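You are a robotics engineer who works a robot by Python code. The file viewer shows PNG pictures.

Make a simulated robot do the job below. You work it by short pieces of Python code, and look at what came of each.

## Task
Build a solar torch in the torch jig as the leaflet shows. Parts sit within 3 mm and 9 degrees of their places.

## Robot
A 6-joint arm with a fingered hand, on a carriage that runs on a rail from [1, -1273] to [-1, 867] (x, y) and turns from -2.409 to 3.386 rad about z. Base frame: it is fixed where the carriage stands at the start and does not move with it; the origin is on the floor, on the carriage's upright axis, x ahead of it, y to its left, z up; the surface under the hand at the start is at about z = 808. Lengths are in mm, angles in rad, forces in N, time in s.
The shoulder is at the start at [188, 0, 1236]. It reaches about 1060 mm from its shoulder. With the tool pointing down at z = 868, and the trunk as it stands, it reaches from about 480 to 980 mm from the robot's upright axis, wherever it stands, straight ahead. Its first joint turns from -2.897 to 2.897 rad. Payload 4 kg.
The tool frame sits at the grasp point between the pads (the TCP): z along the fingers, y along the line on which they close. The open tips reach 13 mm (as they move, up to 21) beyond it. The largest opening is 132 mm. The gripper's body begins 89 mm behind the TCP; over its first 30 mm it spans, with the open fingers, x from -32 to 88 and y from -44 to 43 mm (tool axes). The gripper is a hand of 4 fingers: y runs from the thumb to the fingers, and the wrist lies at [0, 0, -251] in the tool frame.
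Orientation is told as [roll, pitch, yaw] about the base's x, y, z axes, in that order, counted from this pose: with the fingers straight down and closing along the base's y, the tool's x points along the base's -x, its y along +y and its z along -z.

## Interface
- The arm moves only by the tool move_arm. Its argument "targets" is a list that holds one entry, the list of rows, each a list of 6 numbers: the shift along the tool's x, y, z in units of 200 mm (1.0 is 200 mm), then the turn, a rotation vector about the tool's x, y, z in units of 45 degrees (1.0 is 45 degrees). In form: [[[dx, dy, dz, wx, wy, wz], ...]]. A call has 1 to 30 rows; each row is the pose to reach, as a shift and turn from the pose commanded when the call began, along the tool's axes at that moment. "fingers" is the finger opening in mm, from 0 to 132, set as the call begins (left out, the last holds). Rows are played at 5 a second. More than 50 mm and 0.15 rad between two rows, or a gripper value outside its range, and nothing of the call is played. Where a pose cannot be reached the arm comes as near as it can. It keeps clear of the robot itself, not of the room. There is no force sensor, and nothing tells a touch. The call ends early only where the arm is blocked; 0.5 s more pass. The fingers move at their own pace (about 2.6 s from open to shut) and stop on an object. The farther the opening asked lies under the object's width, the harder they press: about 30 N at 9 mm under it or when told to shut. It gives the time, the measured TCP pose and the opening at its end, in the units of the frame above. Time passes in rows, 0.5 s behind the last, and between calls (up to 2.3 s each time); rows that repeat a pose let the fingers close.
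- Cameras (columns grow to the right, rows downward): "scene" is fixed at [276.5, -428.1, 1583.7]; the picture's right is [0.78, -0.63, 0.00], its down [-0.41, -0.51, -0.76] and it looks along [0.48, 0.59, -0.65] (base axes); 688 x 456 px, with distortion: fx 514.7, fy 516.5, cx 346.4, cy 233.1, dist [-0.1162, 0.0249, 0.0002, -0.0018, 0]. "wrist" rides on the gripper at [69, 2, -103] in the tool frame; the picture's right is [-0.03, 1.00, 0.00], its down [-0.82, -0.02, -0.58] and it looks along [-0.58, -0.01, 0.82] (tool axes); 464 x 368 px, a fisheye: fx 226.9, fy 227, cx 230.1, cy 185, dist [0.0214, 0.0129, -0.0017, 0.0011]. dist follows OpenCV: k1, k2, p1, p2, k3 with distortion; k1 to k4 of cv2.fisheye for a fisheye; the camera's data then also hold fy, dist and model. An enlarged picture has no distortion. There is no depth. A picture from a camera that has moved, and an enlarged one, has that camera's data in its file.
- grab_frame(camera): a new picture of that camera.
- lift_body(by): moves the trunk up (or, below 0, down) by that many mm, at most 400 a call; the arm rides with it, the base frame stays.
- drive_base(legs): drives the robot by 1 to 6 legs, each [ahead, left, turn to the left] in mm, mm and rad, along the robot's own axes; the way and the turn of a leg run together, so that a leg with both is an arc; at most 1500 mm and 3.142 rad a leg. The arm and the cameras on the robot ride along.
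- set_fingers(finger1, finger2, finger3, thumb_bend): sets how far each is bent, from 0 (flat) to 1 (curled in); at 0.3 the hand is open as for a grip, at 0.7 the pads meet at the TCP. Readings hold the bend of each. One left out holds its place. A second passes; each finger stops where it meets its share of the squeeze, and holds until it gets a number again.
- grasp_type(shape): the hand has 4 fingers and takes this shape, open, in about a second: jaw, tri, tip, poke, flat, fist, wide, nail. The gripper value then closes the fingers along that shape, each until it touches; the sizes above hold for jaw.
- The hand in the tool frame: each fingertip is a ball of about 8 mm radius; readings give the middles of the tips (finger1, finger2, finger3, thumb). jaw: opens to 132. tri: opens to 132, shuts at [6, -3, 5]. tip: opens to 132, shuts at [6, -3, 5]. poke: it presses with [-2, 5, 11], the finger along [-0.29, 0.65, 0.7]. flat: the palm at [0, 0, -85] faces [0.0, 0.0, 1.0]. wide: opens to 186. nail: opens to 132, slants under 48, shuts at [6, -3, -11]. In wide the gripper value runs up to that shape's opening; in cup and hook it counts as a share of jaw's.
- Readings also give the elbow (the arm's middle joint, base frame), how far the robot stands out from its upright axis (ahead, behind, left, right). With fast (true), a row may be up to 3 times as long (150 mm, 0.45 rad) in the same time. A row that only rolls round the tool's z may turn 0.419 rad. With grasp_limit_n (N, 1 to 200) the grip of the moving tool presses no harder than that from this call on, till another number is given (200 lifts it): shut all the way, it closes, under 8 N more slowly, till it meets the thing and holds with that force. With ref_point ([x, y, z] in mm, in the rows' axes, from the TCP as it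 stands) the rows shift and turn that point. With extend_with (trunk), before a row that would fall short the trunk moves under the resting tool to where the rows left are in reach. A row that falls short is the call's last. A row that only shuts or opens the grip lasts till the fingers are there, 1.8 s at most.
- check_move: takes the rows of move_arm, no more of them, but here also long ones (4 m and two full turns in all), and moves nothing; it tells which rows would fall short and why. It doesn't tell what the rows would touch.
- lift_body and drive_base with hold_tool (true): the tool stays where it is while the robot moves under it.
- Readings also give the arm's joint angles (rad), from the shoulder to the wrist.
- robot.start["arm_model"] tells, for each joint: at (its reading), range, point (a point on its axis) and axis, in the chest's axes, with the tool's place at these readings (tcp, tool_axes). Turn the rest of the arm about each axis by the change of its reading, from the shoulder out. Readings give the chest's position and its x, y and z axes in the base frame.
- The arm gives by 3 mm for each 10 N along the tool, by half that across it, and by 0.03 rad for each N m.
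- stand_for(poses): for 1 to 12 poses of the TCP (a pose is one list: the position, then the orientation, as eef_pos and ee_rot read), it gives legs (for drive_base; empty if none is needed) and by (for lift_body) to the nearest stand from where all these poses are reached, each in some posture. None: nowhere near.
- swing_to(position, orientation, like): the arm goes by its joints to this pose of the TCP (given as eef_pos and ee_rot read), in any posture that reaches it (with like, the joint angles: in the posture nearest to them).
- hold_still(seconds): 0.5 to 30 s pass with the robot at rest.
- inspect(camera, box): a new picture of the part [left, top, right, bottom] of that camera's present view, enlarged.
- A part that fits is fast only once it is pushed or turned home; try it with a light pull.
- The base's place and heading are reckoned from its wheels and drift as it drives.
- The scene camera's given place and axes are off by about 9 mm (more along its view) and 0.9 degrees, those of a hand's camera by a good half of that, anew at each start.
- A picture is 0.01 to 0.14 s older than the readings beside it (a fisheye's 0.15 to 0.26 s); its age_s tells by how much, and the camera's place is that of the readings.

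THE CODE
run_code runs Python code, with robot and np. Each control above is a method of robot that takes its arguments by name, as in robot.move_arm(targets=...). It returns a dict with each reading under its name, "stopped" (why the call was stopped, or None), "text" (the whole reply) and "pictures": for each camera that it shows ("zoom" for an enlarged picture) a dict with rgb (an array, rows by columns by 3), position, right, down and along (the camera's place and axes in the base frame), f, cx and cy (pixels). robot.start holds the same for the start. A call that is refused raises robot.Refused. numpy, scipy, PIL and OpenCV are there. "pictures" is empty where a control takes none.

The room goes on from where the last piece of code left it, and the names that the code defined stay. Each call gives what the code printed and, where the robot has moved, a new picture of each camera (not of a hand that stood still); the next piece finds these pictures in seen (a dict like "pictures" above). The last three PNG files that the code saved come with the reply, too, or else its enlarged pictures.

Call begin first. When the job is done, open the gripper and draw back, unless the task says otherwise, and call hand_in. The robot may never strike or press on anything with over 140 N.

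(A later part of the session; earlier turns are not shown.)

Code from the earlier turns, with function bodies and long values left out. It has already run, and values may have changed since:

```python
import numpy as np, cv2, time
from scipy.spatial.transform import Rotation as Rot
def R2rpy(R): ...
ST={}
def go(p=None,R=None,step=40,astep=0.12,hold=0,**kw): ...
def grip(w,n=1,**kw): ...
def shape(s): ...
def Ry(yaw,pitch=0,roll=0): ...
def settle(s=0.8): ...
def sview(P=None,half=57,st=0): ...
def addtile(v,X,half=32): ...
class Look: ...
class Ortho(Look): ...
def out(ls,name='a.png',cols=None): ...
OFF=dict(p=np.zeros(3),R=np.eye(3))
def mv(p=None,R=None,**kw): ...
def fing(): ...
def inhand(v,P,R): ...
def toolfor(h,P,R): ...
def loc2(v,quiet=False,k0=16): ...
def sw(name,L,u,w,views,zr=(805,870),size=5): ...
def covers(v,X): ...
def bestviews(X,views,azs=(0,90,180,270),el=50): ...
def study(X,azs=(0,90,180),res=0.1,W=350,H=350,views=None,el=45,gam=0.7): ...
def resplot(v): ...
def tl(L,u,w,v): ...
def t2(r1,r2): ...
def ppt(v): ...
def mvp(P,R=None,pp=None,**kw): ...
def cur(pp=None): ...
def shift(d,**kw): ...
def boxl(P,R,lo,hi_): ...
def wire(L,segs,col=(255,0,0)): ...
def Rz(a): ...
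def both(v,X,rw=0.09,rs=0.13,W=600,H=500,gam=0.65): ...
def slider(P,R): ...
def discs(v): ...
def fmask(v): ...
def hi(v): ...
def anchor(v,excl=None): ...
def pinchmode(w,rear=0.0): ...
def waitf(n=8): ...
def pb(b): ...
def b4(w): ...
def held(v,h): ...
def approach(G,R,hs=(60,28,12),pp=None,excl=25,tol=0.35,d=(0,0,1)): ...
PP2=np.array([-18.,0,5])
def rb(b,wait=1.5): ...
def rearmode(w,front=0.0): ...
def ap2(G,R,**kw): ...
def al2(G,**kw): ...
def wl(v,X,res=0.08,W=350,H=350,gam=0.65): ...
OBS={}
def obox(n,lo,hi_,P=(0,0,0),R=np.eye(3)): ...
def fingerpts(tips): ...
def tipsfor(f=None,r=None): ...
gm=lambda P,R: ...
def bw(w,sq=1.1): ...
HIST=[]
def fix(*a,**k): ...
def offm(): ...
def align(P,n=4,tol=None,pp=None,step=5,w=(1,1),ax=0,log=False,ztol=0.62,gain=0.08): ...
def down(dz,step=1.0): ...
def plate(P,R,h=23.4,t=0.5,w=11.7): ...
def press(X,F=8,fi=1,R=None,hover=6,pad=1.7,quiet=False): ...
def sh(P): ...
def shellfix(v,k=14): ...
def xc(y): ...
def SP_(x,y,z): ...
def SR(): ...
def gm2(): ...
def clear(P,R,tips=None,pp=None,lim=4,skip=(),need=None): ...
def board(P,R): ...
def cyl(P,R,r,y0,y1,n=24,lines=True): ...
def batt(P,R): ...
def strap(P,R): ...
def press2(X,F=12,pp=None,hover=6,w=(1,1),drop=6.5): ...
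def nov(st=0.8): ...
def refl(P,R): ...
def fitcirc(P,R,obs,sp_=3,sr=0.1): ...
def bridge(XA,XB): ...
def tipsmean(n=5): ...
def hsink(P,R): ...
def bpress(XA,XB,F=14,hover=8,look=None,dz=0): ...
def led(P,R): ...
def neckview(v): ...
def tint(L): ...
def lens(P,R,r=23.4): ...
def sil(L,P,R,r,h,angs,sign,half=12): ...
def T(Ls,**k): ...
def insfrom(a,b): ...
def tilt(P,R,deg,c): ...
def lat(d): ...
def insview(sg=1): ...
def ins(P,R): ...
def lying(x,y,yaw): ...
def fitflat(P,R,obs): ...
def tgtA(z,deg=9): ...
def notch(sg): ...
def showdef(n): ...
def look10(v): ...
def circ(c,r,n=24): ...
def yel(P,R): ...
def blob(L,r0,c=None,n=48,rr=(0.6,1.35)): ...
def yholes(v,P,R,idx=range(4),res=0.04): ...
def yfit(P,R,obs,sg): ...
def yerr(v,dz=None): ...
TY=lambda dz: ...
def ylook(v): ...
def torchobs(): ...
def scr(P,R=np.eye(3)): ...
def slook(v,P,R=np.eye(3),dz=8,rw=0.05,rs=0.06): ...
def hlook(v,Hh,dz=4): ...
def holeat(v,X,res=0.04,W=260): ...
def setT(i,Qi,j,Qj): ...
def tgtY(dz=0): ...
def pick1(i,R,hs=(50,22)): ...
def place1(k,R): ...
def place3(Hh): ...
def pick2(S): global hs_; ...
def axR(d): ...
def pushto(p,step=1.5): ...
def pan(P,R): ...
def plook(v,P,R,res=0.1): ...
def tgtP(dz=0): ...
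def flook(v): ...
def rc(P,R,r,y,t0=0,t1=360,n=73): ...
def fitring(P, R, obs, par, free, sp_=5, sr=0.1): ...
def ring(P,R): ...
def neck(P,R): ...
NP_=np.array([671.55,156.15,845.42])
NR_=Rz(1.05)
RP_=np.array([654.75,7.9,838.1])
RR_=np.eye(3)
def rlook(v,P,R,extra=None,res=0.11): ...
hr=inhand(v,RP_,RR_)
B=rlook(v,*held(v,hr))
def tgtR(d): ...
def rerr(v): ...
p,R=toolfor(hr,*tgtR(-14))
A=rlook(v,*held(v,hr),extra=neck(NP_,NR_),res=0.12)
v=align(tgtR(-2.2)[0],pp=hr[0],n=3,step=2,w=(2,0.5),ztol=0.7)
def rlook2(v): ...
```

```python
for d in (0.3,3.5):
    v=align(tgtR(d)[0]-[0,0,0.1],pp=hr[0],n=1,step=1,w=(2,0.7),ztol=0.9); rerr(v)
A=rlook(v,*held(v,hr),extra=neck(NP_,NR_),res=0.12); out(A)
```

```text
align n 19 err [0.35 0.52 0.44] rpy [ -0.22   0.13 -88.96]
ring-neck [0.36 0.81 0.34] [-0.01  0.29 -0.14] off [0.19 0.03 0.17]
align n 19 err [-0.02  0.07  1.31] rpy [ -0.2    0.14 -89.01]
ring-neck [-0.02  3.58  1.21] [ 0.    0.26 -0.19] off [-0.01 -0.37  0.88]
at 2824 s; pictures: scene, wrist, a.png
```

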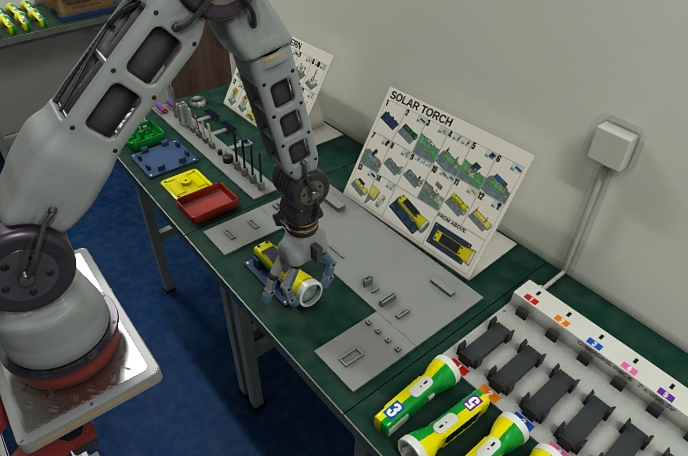

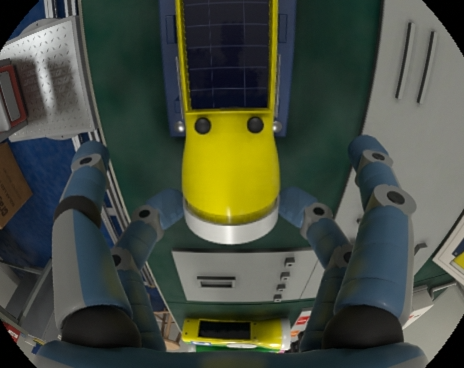

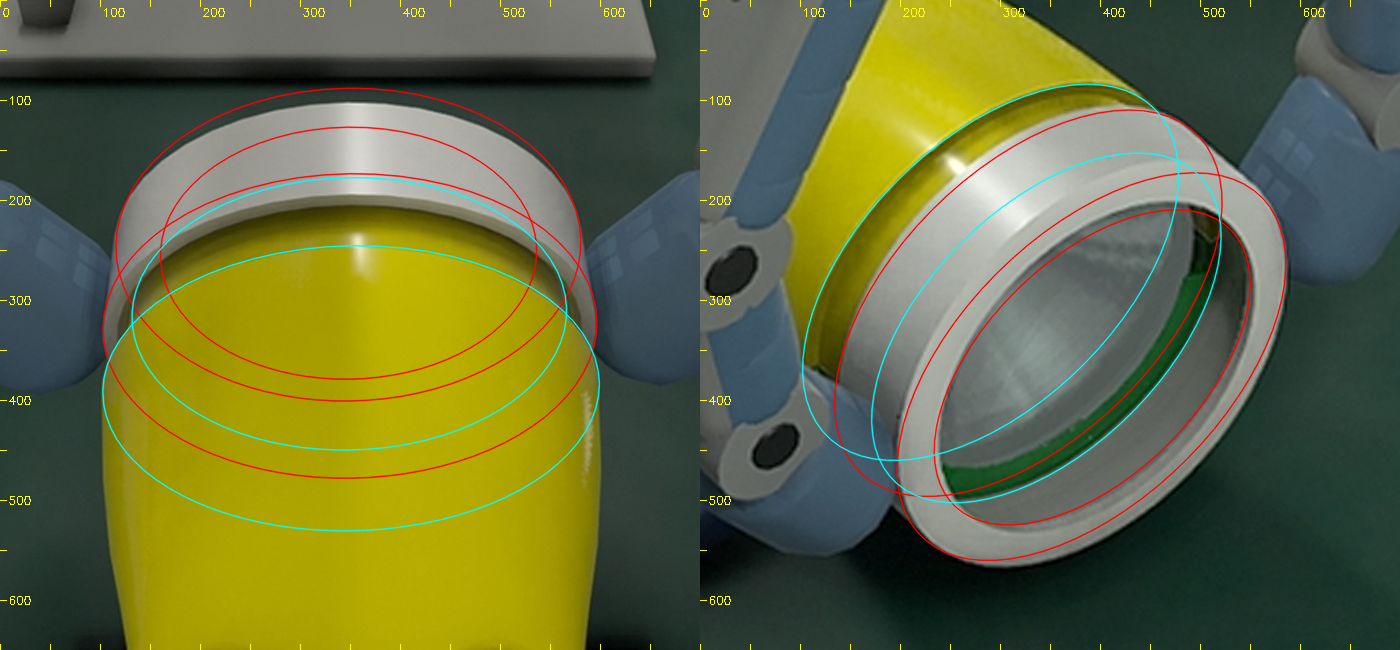

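```python
go(ST['cp']+[0,0,-1]); v=fix(); rerr(v); print(ST['cp'])
if held(v,hr)[0][2]-NP_[2]>0.15: go(ST['cp']+[0,0,-0.7]); v=fix(); rerr(v); print(ST['cp'])
A=rlook(v,*held(v,hr),extra=neck(NP_,NR_),res=0.12); out(A)
```

```text
loc 16/265 med 0.00084 sd 0.09 tool [671.53 171.12 849.03] [ -0.13   0.09 -88.99] -cmd [-0.02 -0.41  0.74]
ring-neck [-0.03  3.53  0.08] [-0.04  0.19 -0.18] off [-0.02 -0.41  0.74]
[671.55 171.53 848.29]
at 2826 s; pictures: scene, wrist, a.png
```

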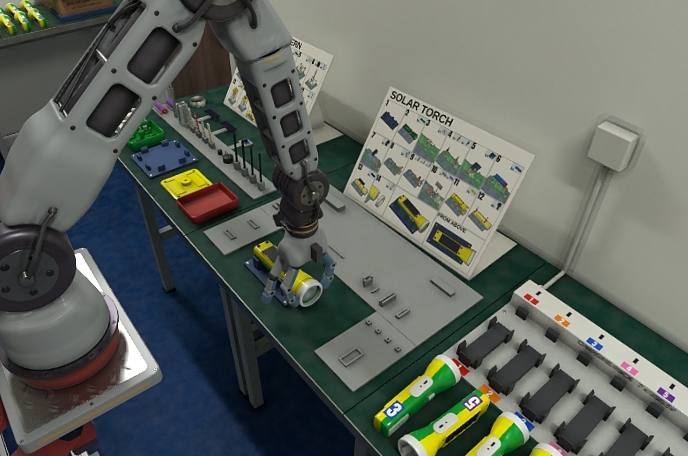

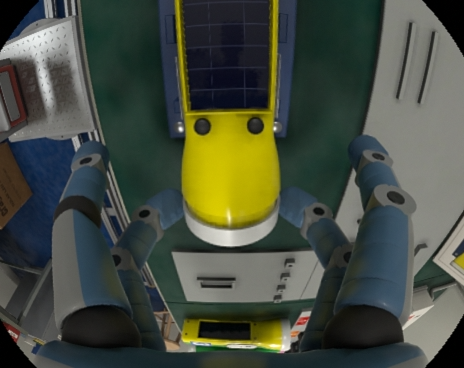

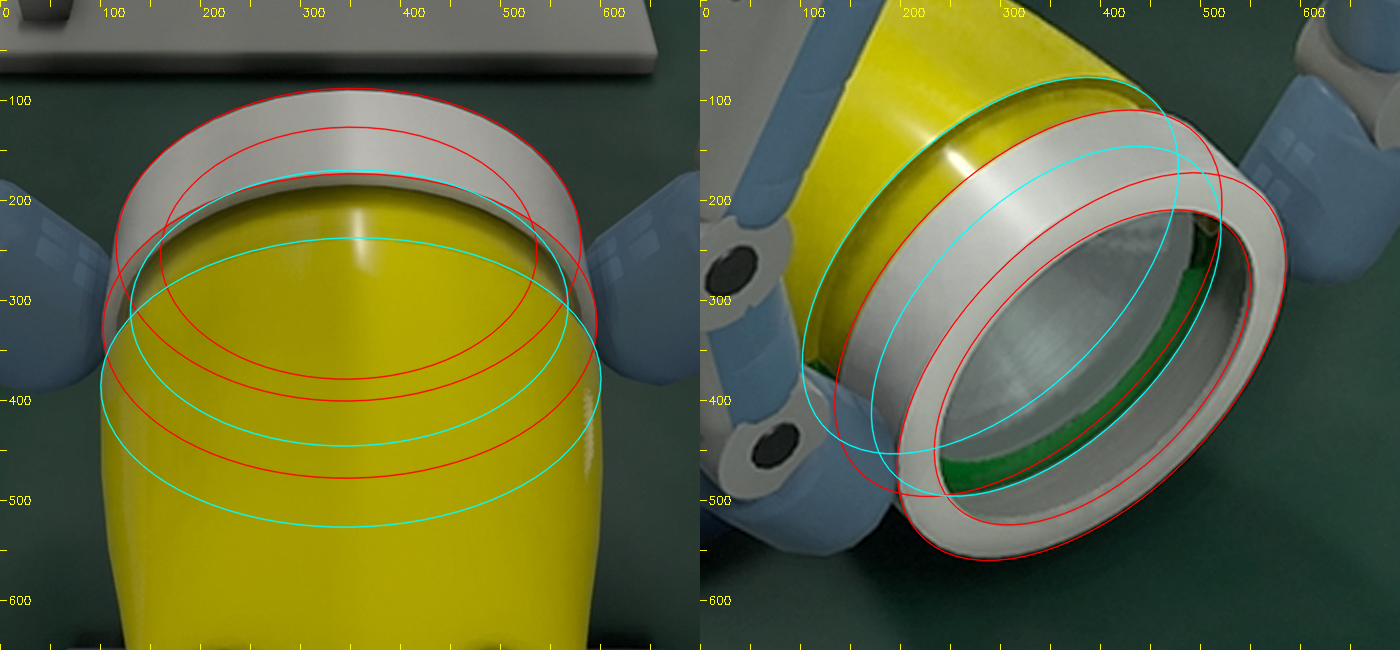

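```python
for i in range(2):
    go(ST['cp']+[-0.07,4.0,0],step=1); v=fix(); rerr(v)
A=rlook(v,*held(v,hr),extra=neck(NP_,NR_),res=0.12); out(A)
```

```text
loc 18/254 med 0.00065 sd 0.06 tool [671.74 175.22 849.21] [ -0.28   0.14 -88.95] -cmd [ 0.26 -0.31  0.92]
ring-neck [0.26 7.63 0.25] [ 0.    0.35 -0.14] off [ 0.26 -0.31  0.92]
loc 18/221 med 0.00039 sd 0.06 tool [671.43 179.1  849.24] [ -0.29   0.12 -88.97] -cmd [ 0.01 -0.43  0.95]
ring-neck [ 0.02 11.52  0.29] [-0.02  0.35 -0.15] off [ 0.01 -0.43  0.95]
at 2829 s; pictures: scene, wrist, a.png
```

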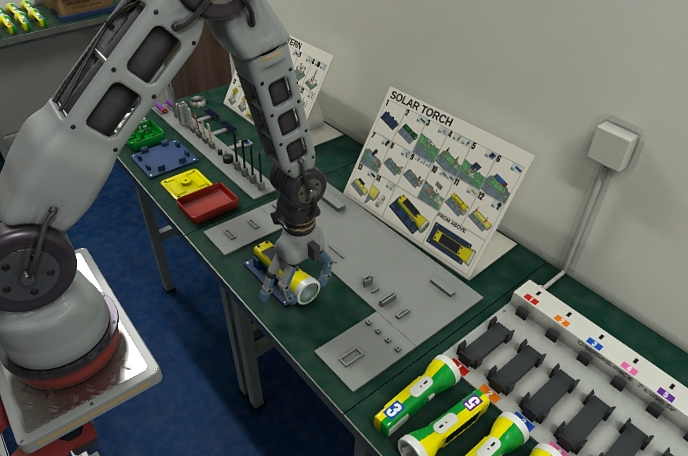

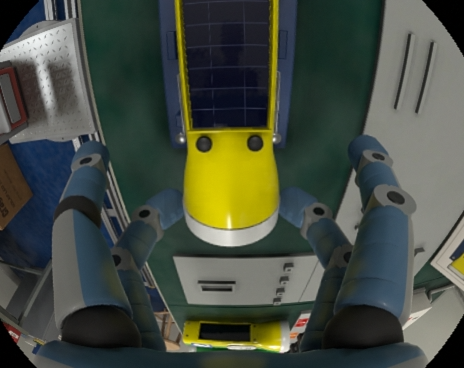

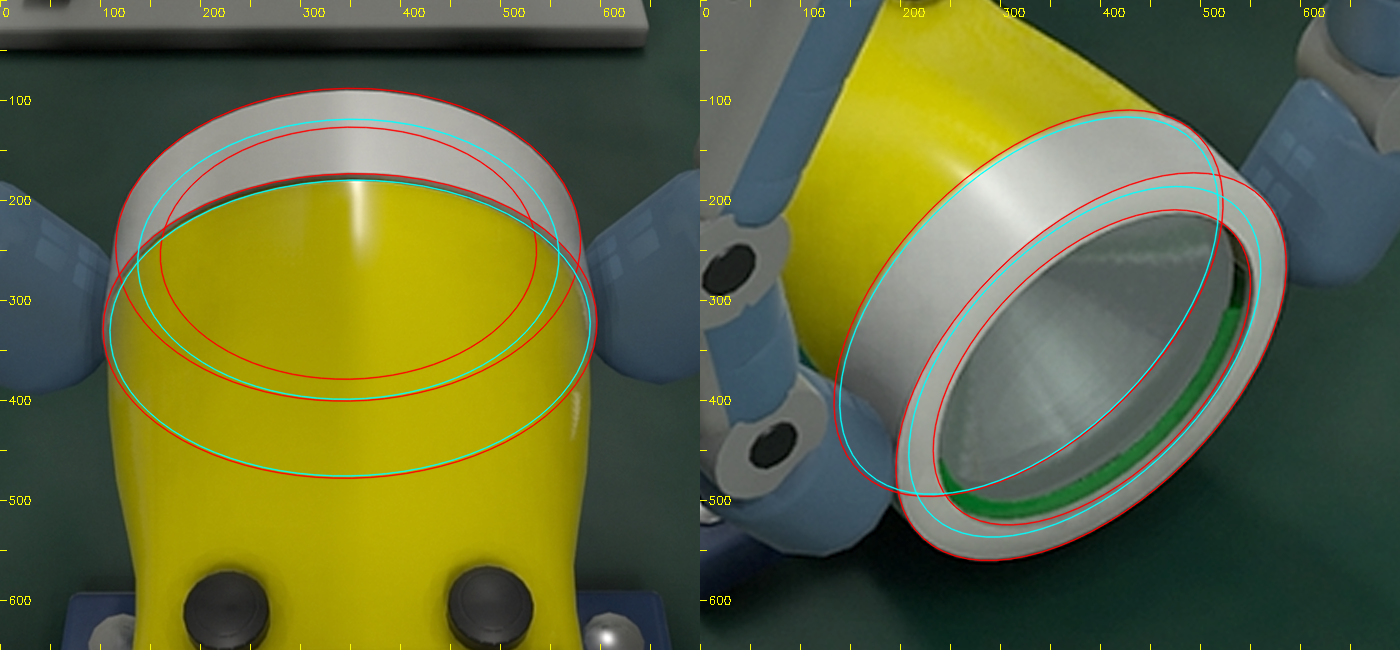

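```python
def rtop(v):
    a=Ortho(v,[671,185,866],0.08,900,760,gam=0.85); return a
go(ST['cp']+[-0.07,4.3,0],step=1); v=fix(); rerr(v); A=rlook(v,*held(v,hr),extra=neck(NP_,NR_),res=0.12)
go(ST['cp']+[0.07,-4.3,0],step=1); v=fix(); rerr(v); B=rlook(v,*held(v,hr),extra=neck(NP_,NR_),res=0.12); out(A+B,'a.png',2)
```

```text
loc 15/216 med 0.00038 sd 0.07 tool [671.36 182.74 849.09] [ -0.29   0.15 -88.95] -cmd [ 0.02 -1.09  0.81]
ring-neck [ 0.02 15.16  0.13] [ 0.01  0.35 -0.14] off [ 0.02 -1.09  0.81]
loc 19/223 med 0.00044 sd 0.06 tool [671.34 179.41 849.14] [ -0.3    0.09 -88.96] -cmd [-0.07 -0.12  0.85]
ring-neck [-0.06 11.82  0.19] [-0.05  0.36 -0.14] off [-0.07 -0.12  0.85]
at 2834 s; pictures: scene, wrist, a.png
```

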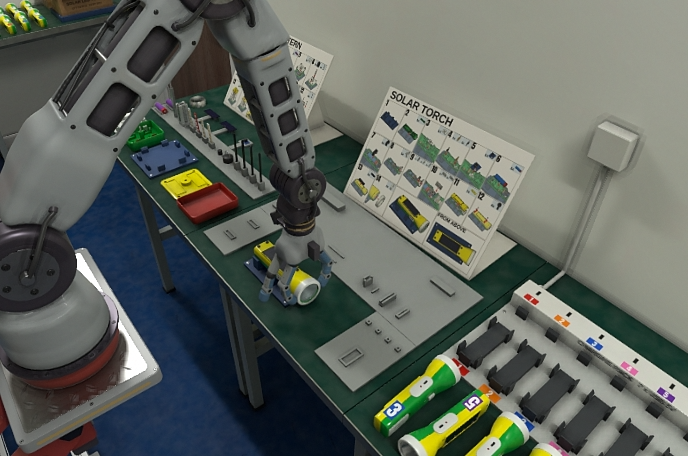

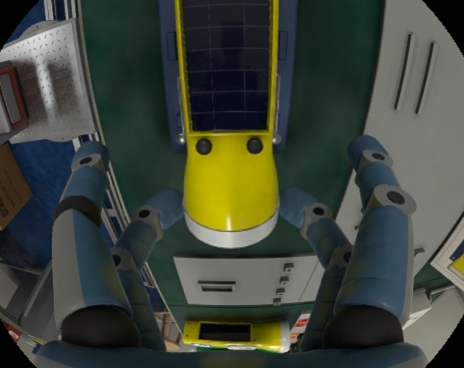

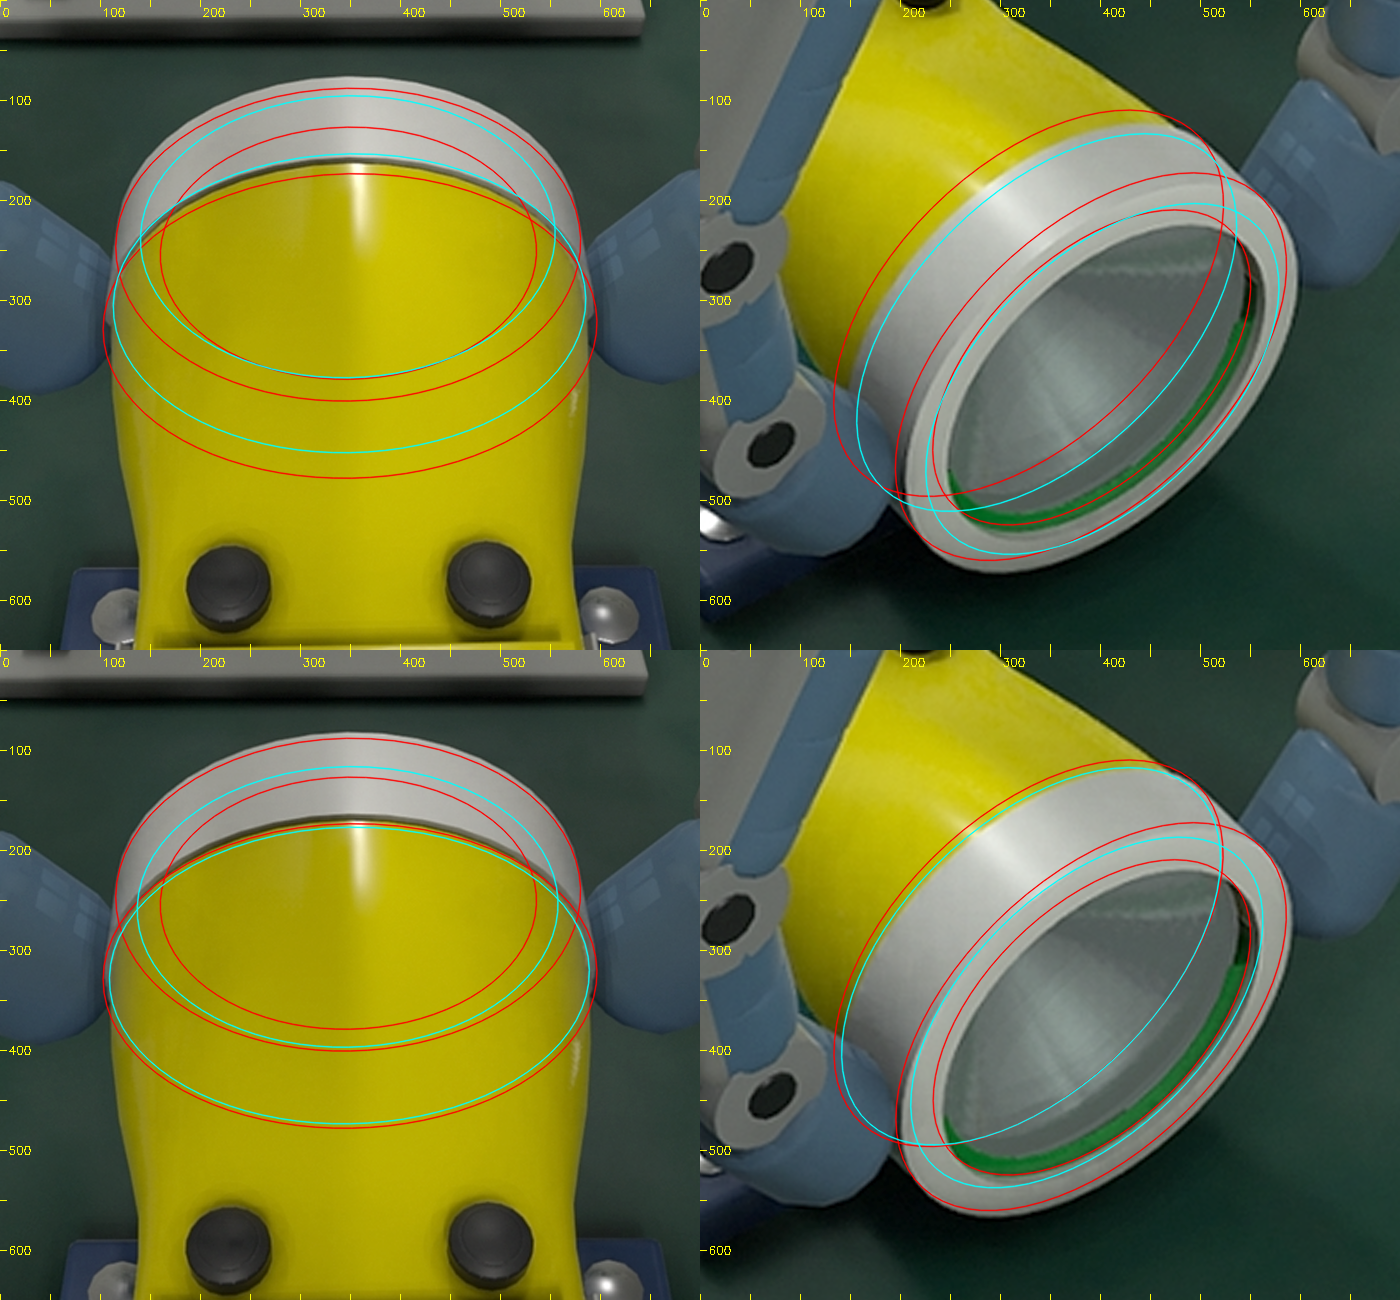

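```python
go(ST['cp']+[-0.05,3.0,0],step=1); rb(0.49,1.0); v=fix(); rerr(v)
go(ST['cp']+[0.3,-21,0],step=5); rb(0.7-37/335.,1.2); waitf(); fing(); v=fix()
a,b=both(v,NP_+[0,0,0],rw=0.16,rs=0.16,W=700,H=650,gam=0.85)
for L in (a,b): wire(L,ring(*tgtR(11.4+1.3)))
print(cur(PP2)-NP_); out([a,b])
```

```text
tips [[18.3, 74.9, 4.4], [-17.6, 43.0, 5.1], [-18.0, -42.6, 6.5], [18.6, -76.1, 5.0]] bend [0.29, 0.49, 0.49, 0.31] open 136.1
loc 20/215 med 0.00035 sd 0.06 tool [671.17 182.1  849.1 ] [ -0.27   0.08 -88.92] -cmd [-0.19 -0.43  0.81]
ring-neck [-0.18 14.52  0.16] [-0.06  0.33 -0.11] off [-0.19 -0.43  0.81]
tips [[18.3, 74.9, 4.4], [-18.1, 26.3, 4.7], [-17.8, -26.9, 6.0], [19.0, -78.4, 3.9]] bend [0.29, 0.59, 0.59, 0.3] open 138.2
tips [[18.3, 74.9, 4.4], [-18.1, 26.3, 4.7], [-17.8, -26.9, 6.0], [19.0, -78.4, 3.9]] bend [0.29, 0.59, 0.59, 0.3] open 138.2
loc 21/293 med 0.00068 sd 0.09 tool [671.69 161.47 848.4 ] [  0.05   0.14 -88.88] -cmd [ 0.03 -0.06  0.11]
[  0.49 -12.66  -2.06]
at 2843 s; pictures: scene, wrist, a.png
```

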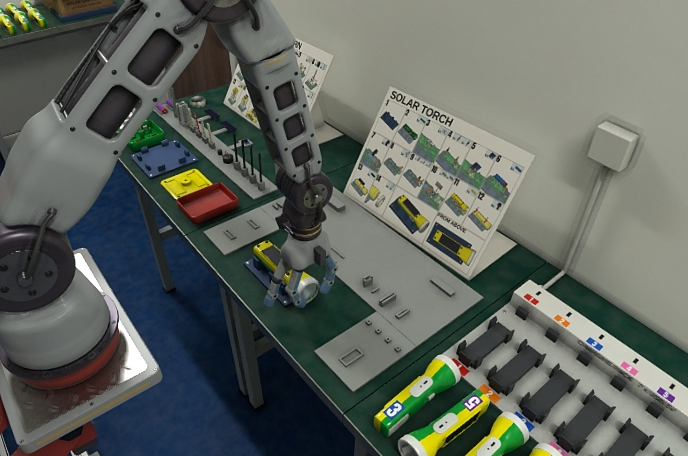

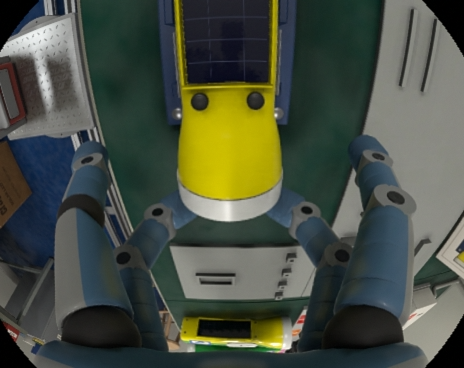

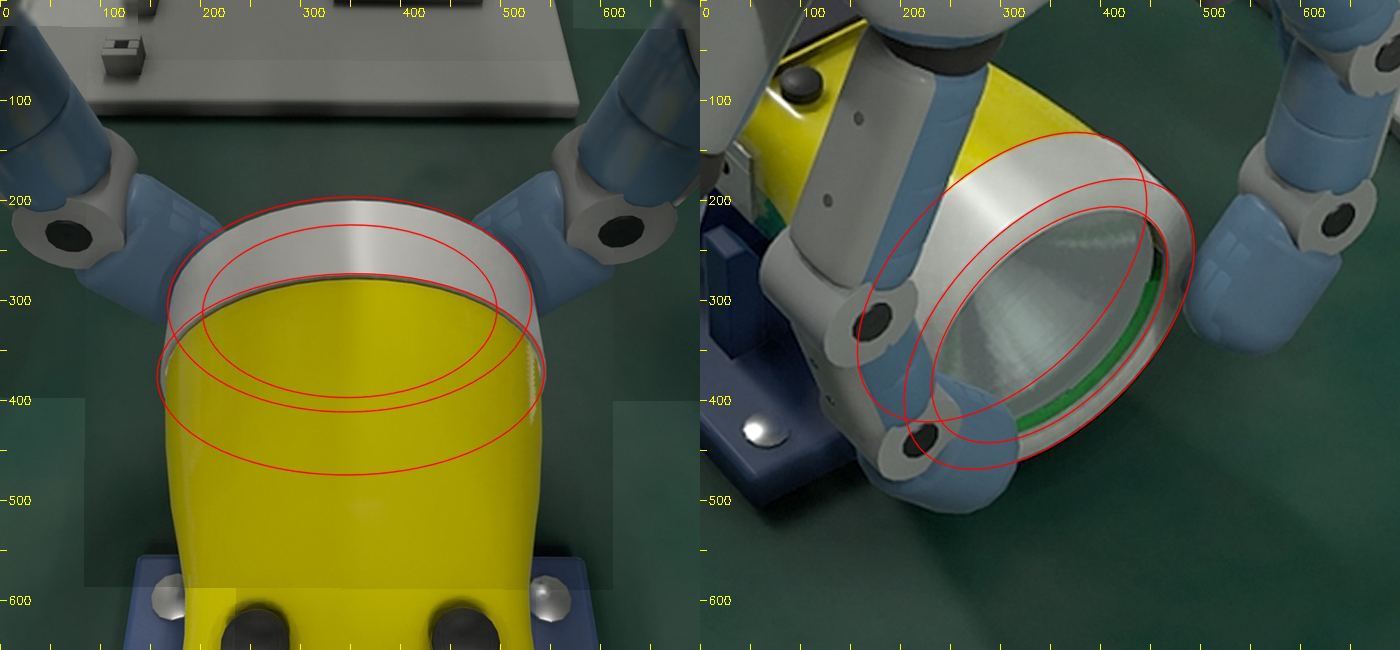

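```python
c=ST['cp'].copy(); o=dict(OFF); n=len(HIST)
for d in (4,2,2):
    pushto(ST['cp']+[-0.018*d,d,0],step=1); v=fix(quiet=True); print(cur(PP2)-NP_,v['tp']-v['cp'],np.degrees(R2rpy(v['tR'])),v['ninl'])
a,b=both(v,NP_+[0,0,0],rw=0.16,rs=0.16,W=700,H=650,gam=0.85)
for L in (a,b): wire(L,ring(*tgtR(11.4+1.3)))
fing(); out([a,b])
```

```text
[ 0.16 -9.2  -2.06] [-0.24 -0.6   0.11] [  0.06   0.13 -88.86] 23
[ 0.05 -6.91 -1.6 ] [-0.26 -0.3   0.57] [ -0.18   0.11 -88.98] 26
[ 0.5  -6.07 -1.72] [ 0.25 -1.45  0.43] [ -0.21   0.04 -89.02] 22
tips [[18.3, 74.9, 4.4], [-17.8, 25.9, 5.0], [-17.6, -27.2, 5.5], [19.0, -78.4, 3.9]] bend [0.29, 0.59, 0.59, 0.3] open 138.2
at 2849 s; pictures: scene, wrist, a.png
```

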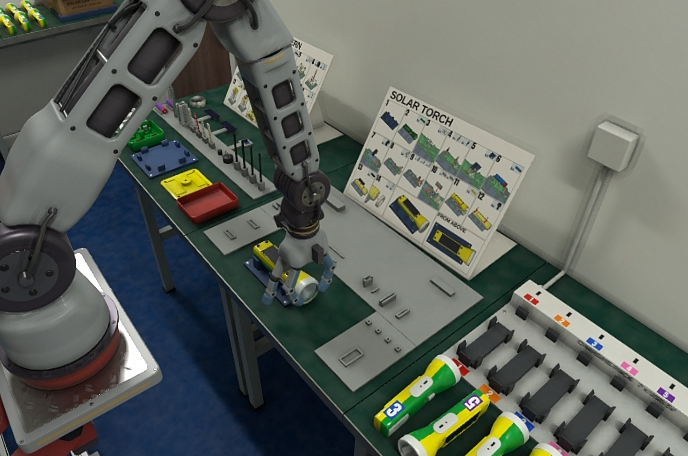

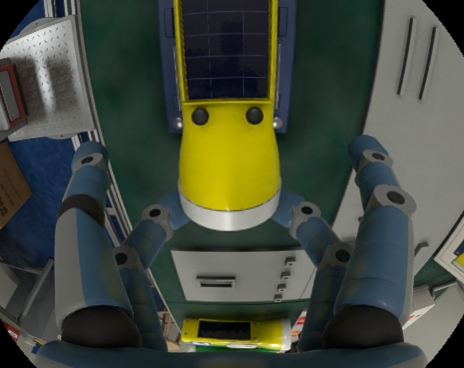

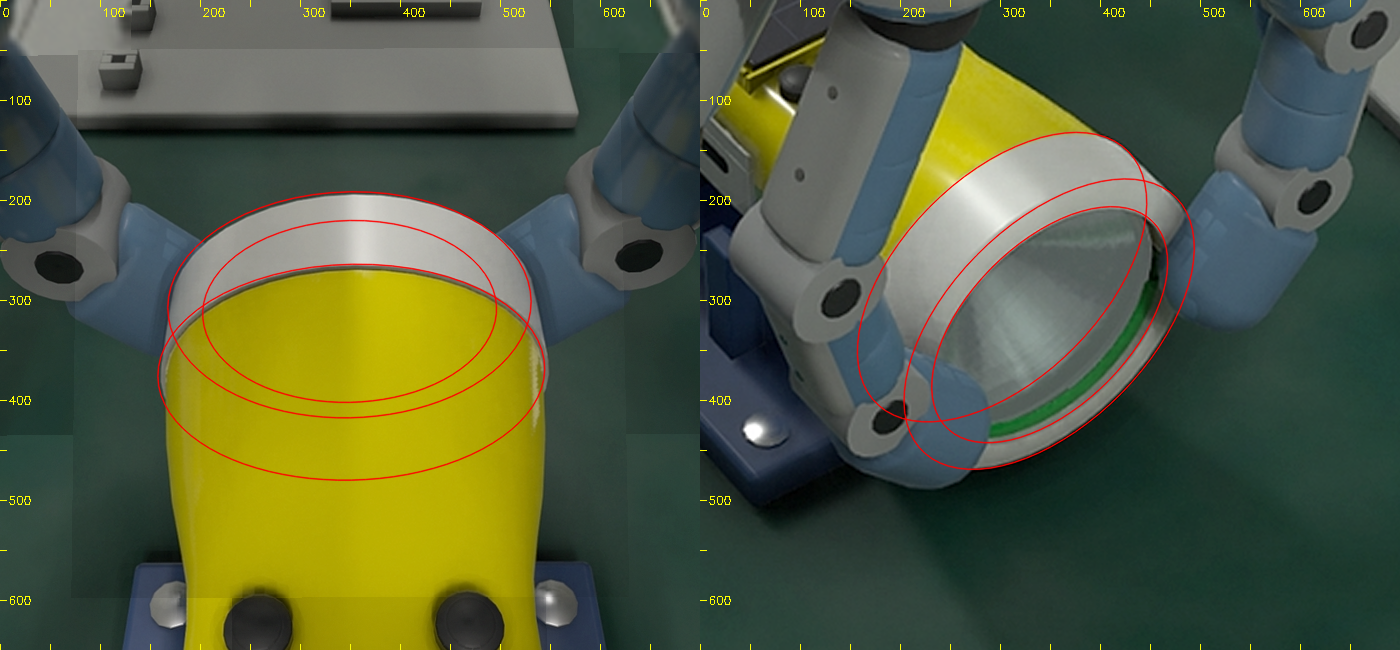

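```python
pushto(ST['cp']+[-0.04,2.5,0],step=1); v=fix(quiet=True); print(cur(PP2)-NP_,v['tp']-v['cp'],np.degrees(R2rpy(v['tR'])),v['ninl'])
go(c+[0,-4,0],step=2); OFF.update(o); del HIST[n:]; shift([0,0,75],step=20); shape('jaw')
FV=[]
mv([671,100,925],Ry(-90),step=25); v=fix(); FV.append(v); a=Ortho(v,[671,172,845.4],0.1,700,700,gam=0.8)
mv([671,250,925],Ry(-90),step=30); v=fix(); FV.append(v); b=Ortho(v,[670,305,845.4],0.1,700,700,gam=0.7)
mv([740,330,960],Ry(-90),step=30); s=sview([[670,170,850],[665,240,850],[665,300,850]]); c_=Look(s,[667,232,848],0.14,1400,1000,gam=0.7)
out([np.hstack([a.ticks(),b.ticks()]),c_],'a.png',1)
```

```text
[-0.21 -5.42 -1.32] [-0.41 -3.3   0.81] [ -0.15  -0.01 -89.09] 17
loc 83/416 med 0.00049 sd 0.12 tool [670.14  99.46 924.77] [ -0.41  -0.03 -89.78] -cmd [-0.84 -0.6  -0.12]
loc 139/432 med 0.00035 sd 0.05 tool [672.52 250.09 925.3 ] [ -0.15   0.05 -90.4 ] -cmd [ 0.68 -0.51  0.19]
at 2860 s; pictures: scene, wrist, a.png
```

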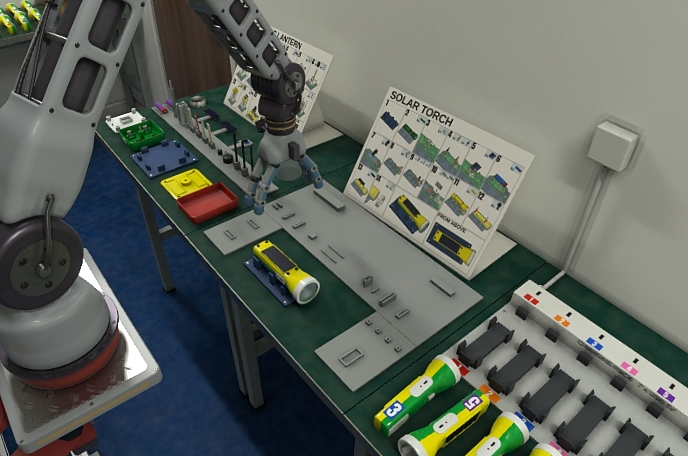

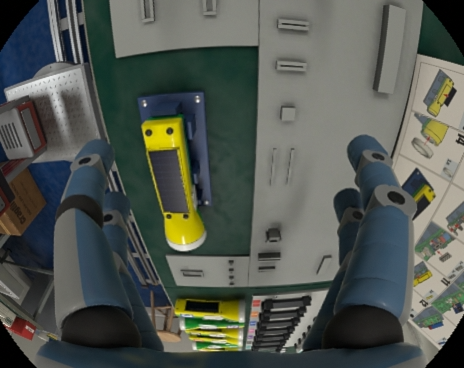

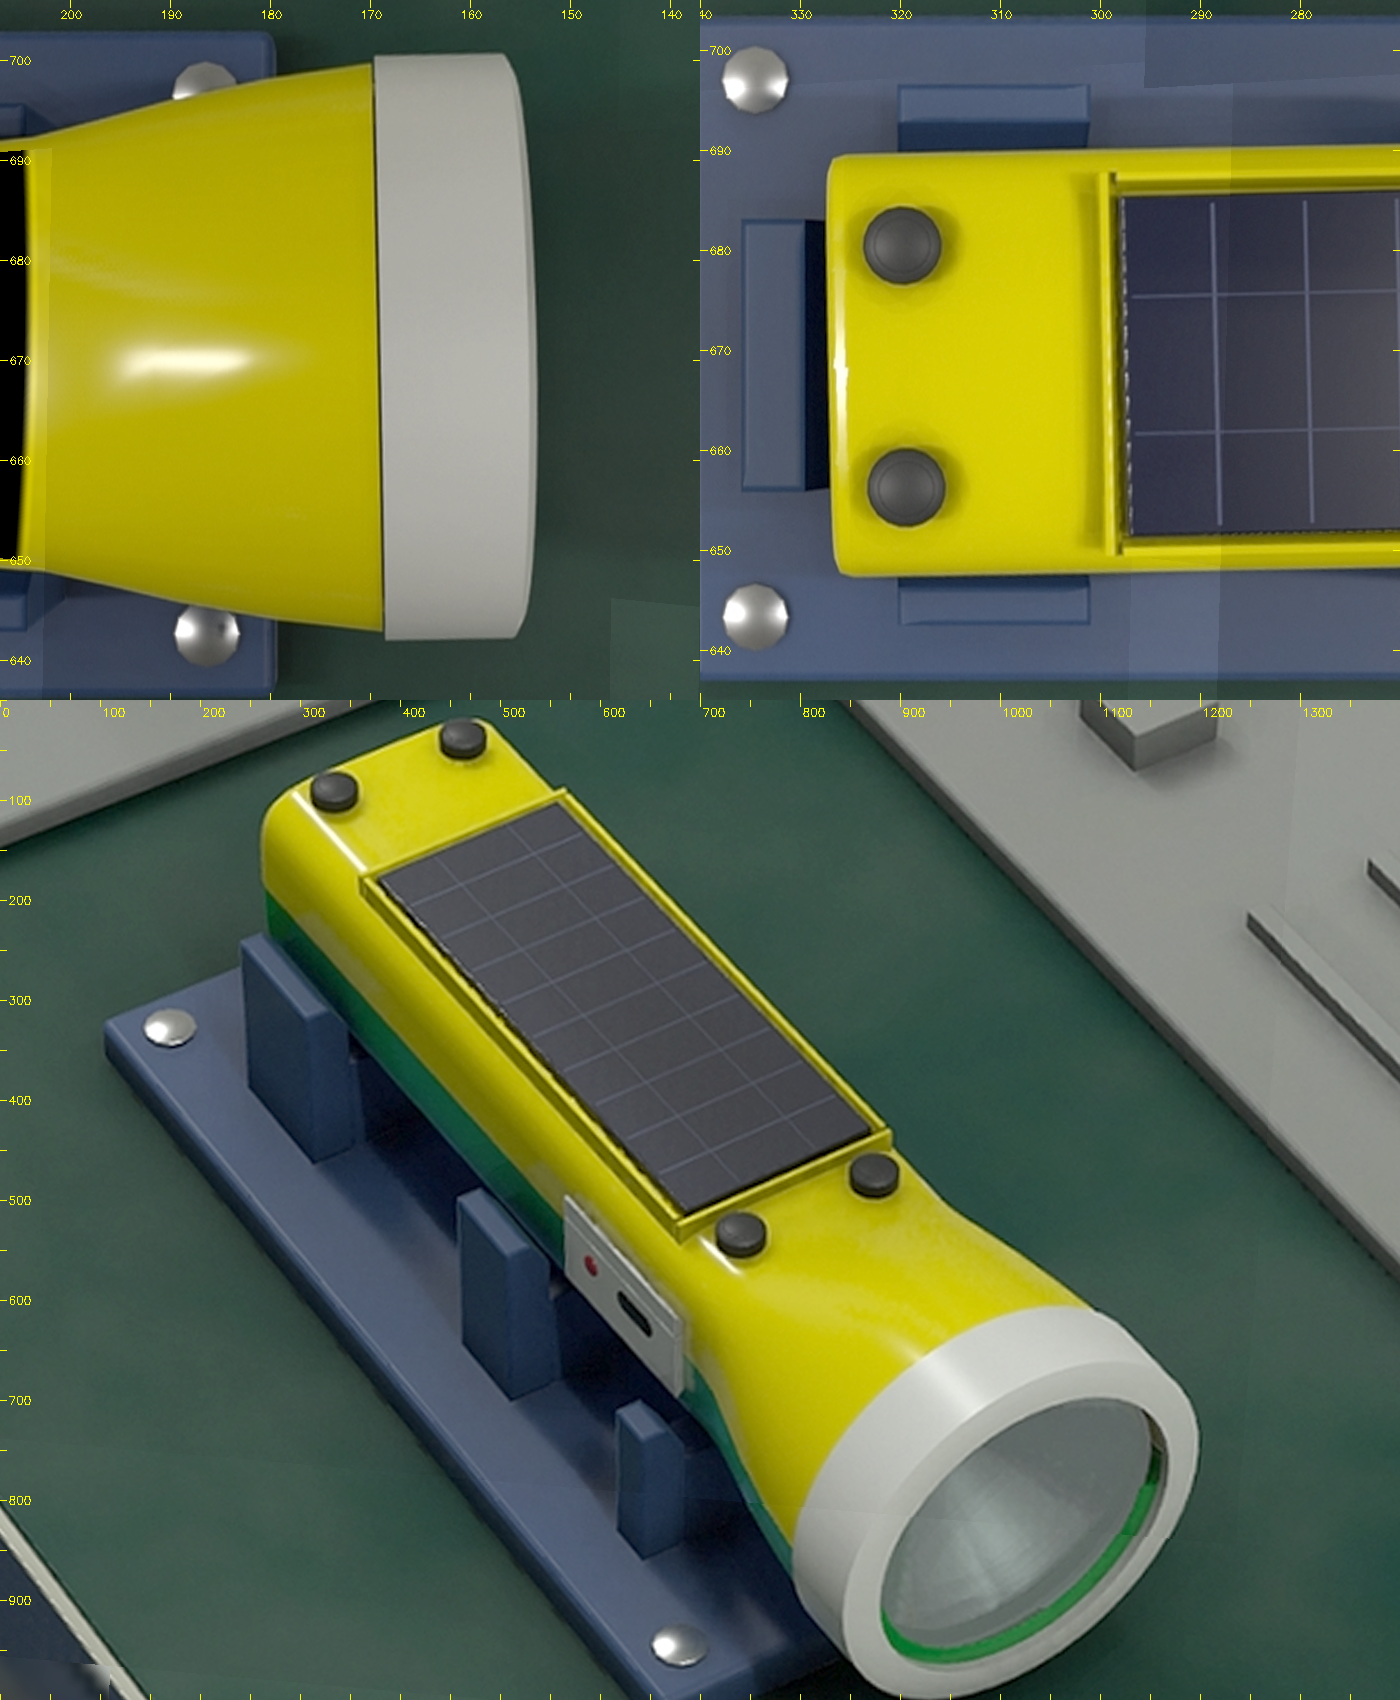

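```python
v=FV[1]; L=Ortho(v,[669,319,863.6],0.05,700,700,gam=0.8)
Q=[]
for x in (-10.9,10.9):
    c0=L.px([669+x,319.5,863.6])[0]; c,r,E=blob(L,3.55,c=c0,rr=(0.8,1.2)); Q.append(L.pt(*c)); print(Q[-1],r)
SQ=Q[1].copy(); SQ[2]=861.7
shape('nail'); grip(18,10,grasp_limit_n=5); waitf(); fing(); RN=Ry(-135); PN2=np.array([-18,0,-10.7])
mvp(SQ+[0,0,60],RN,pp=PN2,step=25); v=fix(); v=align(SQ+[0,0,22],pp=PN2,n=1,step=10); v=align(SQ+[0,0,10],pp=PN2,n=3,step=4)
a,b=both(v,SQ+[0,0,3],rw=0.09,rs=0.12,W=700,H=600)
for L in (a,b): wire(L,scr(SQ-[0,0,12])[2:])
out([a,b])
```

```text
[658.03 319.41 863.6 ] 3.554230527858659
[679.81 319.77 863.6 ] 3.532149442351156
tips [[17.9, 17.6, -11.7], [-18.0, 17.7, -11.9], [-17.7, -16.3, -10.4], [18.0, -16.8, -10.5]] bend [0.71, 0.7, 0.7, 0.54] open 17.0
loc 74/295 med 0.00060 sd 0.12 tool [692.28 332.1  912.23] [  -0.13   -0.21 -134.76] -cmd [ 0.42 -0.92  1.42]
align n 55 err [-0.6  -0.89  0.53] rpy [  -0.16   -0.19 -134.76]
align n 43 err [-0.11 -0.56 -0.61] rpy [  -0.18   -0.16 -134.71]
at 2873 s; pictures: scene, wrist, a.png
```

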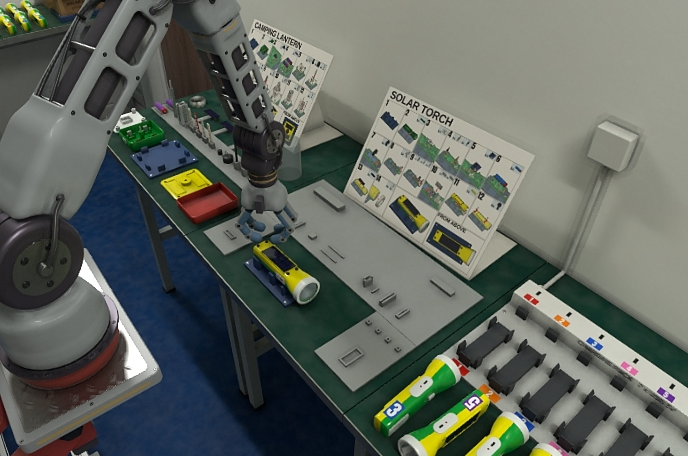

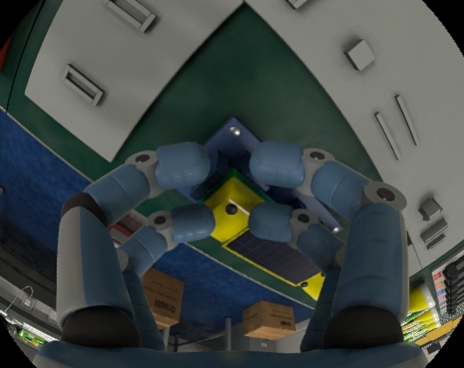

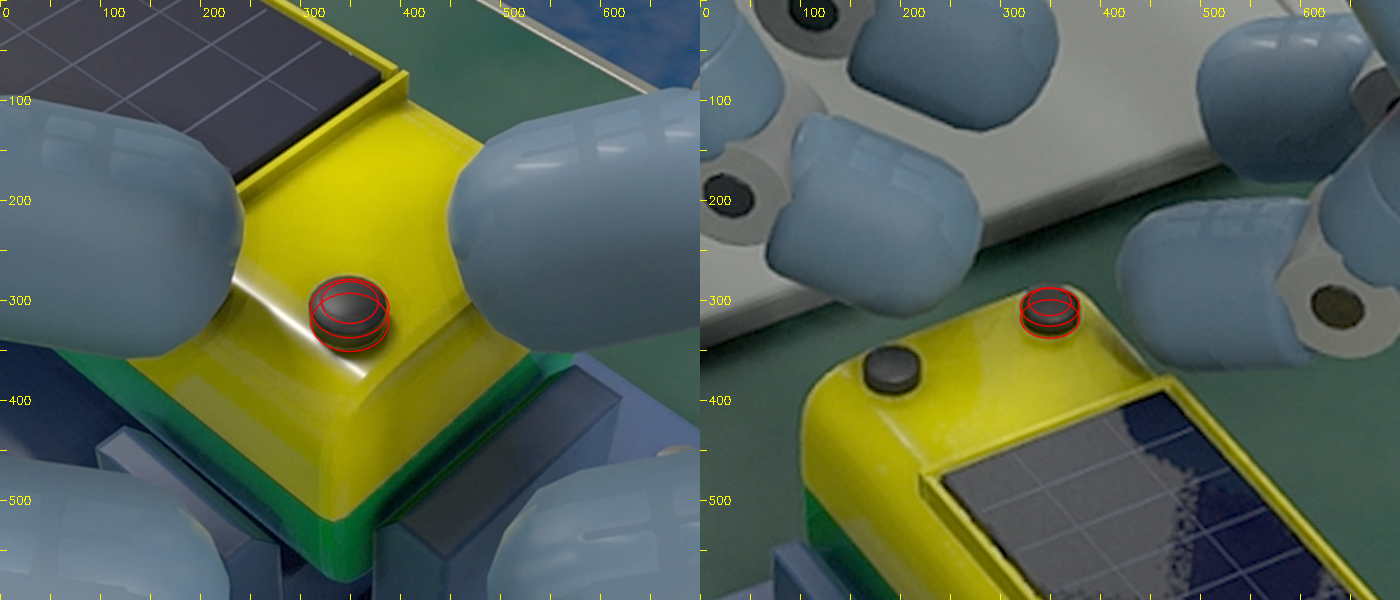

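```python
v=align(SQ+[0,0,5.4],pp=PN2,n=2,step=2)
grip(0,10,grasp_limit_n=5); waitf(); fing(); v=fix()
def tlook(v):
    a,b=both(v,SQ+[-3,0,0],rw=0.06,rs=0.09,W=700,H=600)
    for L in (a,b): wire(L,scr(SQ-[0,0,12])[2:]); wire(L,scr(Q[0]-[0,0,13.9])[2:])
    return [a,b]
A=tlook(v); go(ST['cp']+[0,0,2],step=1); v=fix(); fing(); B=tlook(v); out(A+B,'a.png',2)
```

```text
align n 44 err [-0.63 -0.1   0.33] rpy [  -0.17   -0.19 -134.71]
tips [[17.6, 5.1, -12.1], [-18.4, 8.4, -10.1], [-18.5, -8.4, -10.5], [17.9, -7.0, -12.1]] bend [0.76, 0.74, 0.74, 0.87] open 0.0
loc 45/180 med 0.00077 sd 0.09 tool [691.79 332.42 856.92] [  -0.17   -0.23 -134.71] -cmd [ 0.09 -1.58  1.88]
loc 45/179 med 0.00077 sd 0.09 tool [691.58 332.22 858.43] [  -0.18   -0.17 -134.71] -cmd [-0.12 -1.79  1.39]
tips [[17.6, 5.1, -12.1], [-18.4, 8.4, -10.1], [-18.5, -8.4, -10.5], [17.9, -7.0, -12.1]] bend [0.76, 0.74, 0.74, 0.87] open 0.0
at 2882 s; pictures: scene, wrist, a.png
```

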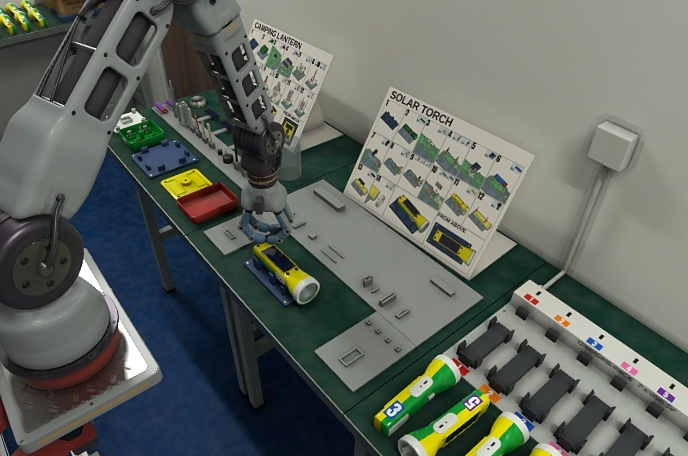

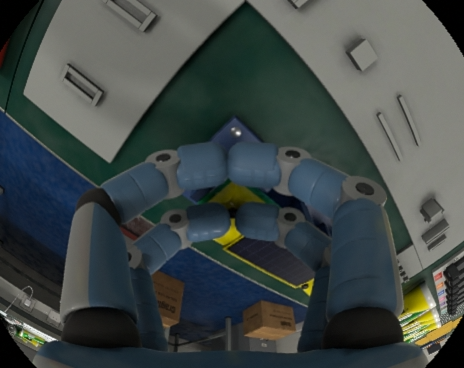

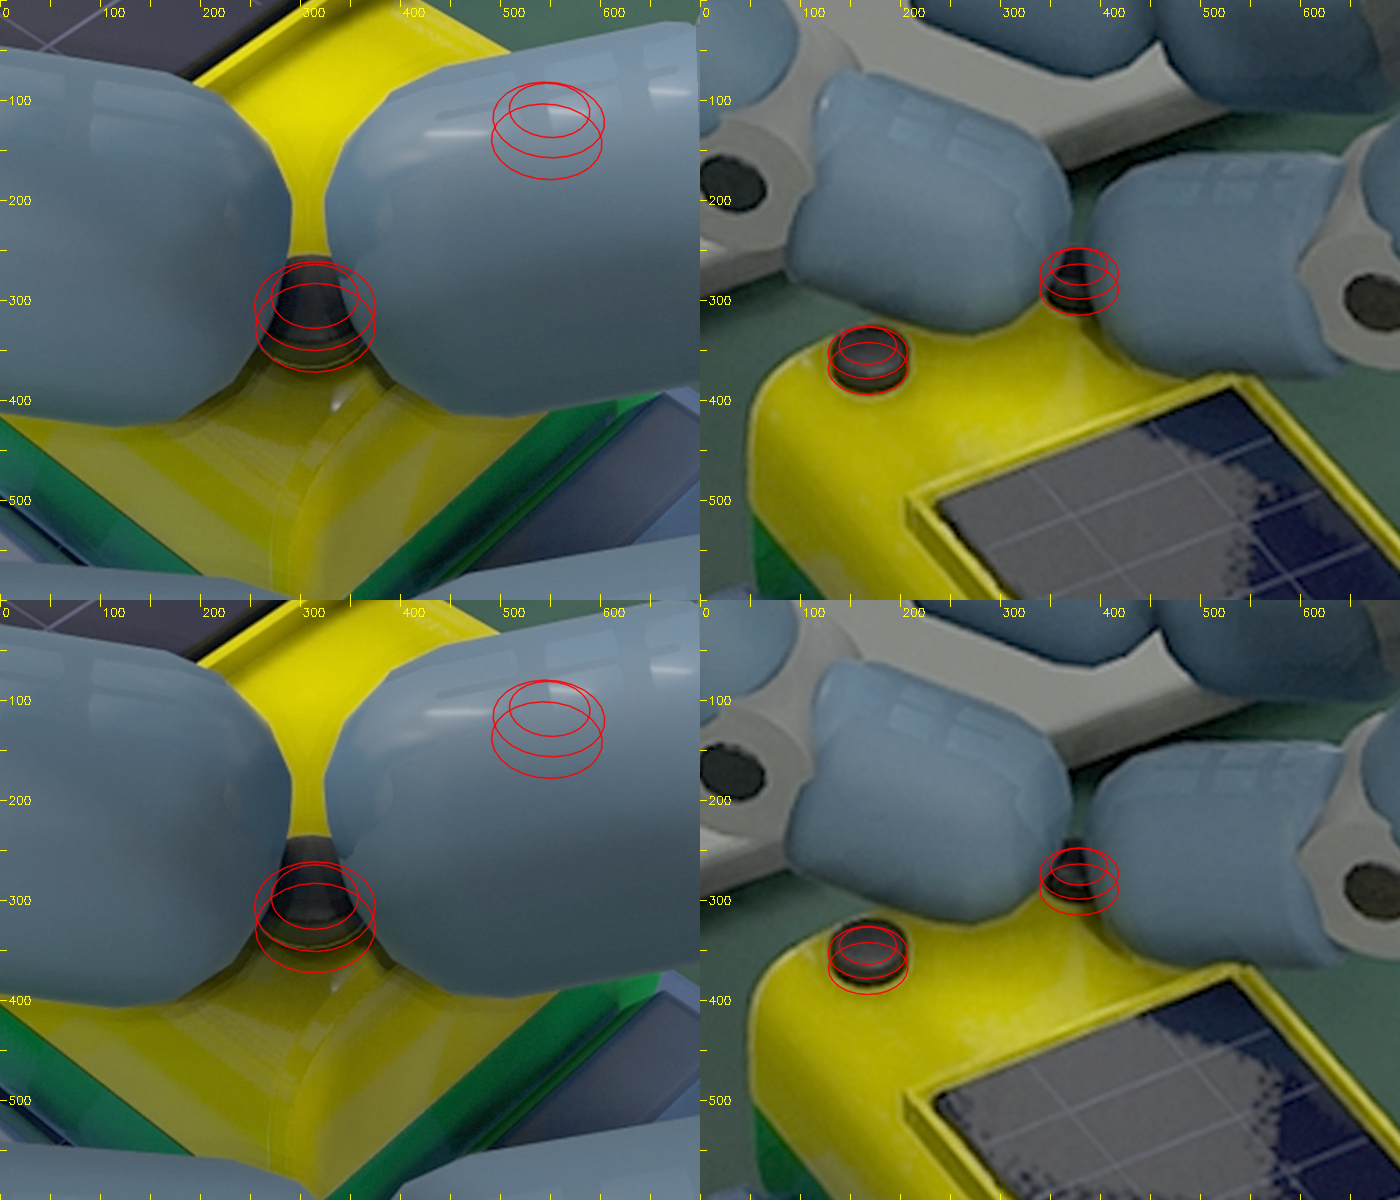

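```python
go(ST['cp']+[0,0,-2],step=1); grip(22,6); waitf(); shift([0,0,15],step=4); shift([0,0,45],step=15)
rearmode(68,front=0.3); G=np.array([671.3,162.5,844.3]); RG=Ry(-90)
mvp(G+[0,0,70],RG,pp=PP2,step=25); v=fix(); mv([671,100,925],RG,step=25); v=fix(); a=Ortho(v,[671,172,845.4],0.1,700,700,gam=0.8); out([a])
```

```text
tips [[17.5, 50.8, 6.1], [-17.7, 41.8, 5.5], [-18.5, -41.4, 4.9], [19.3, -50.5, 6.8]] bend [0.44, 0.5, 0.5, 0.48] open 86.9
loc 111/408 med 0.00030 sd 0.07 tool [671.13 181.76 917.67] [  0.49   0.17 -90.02] -cmd [-0.29 -0.53 -0.24]
loc 63/387 med 0.00045 sd 0.15 tool [670.85 100.26 924.36] [ -0.05   0.22 -89.92] -cmd [-0.44 -0.27 -0.88]
at 2902 s; pictures: scene, wrist, a.png
```

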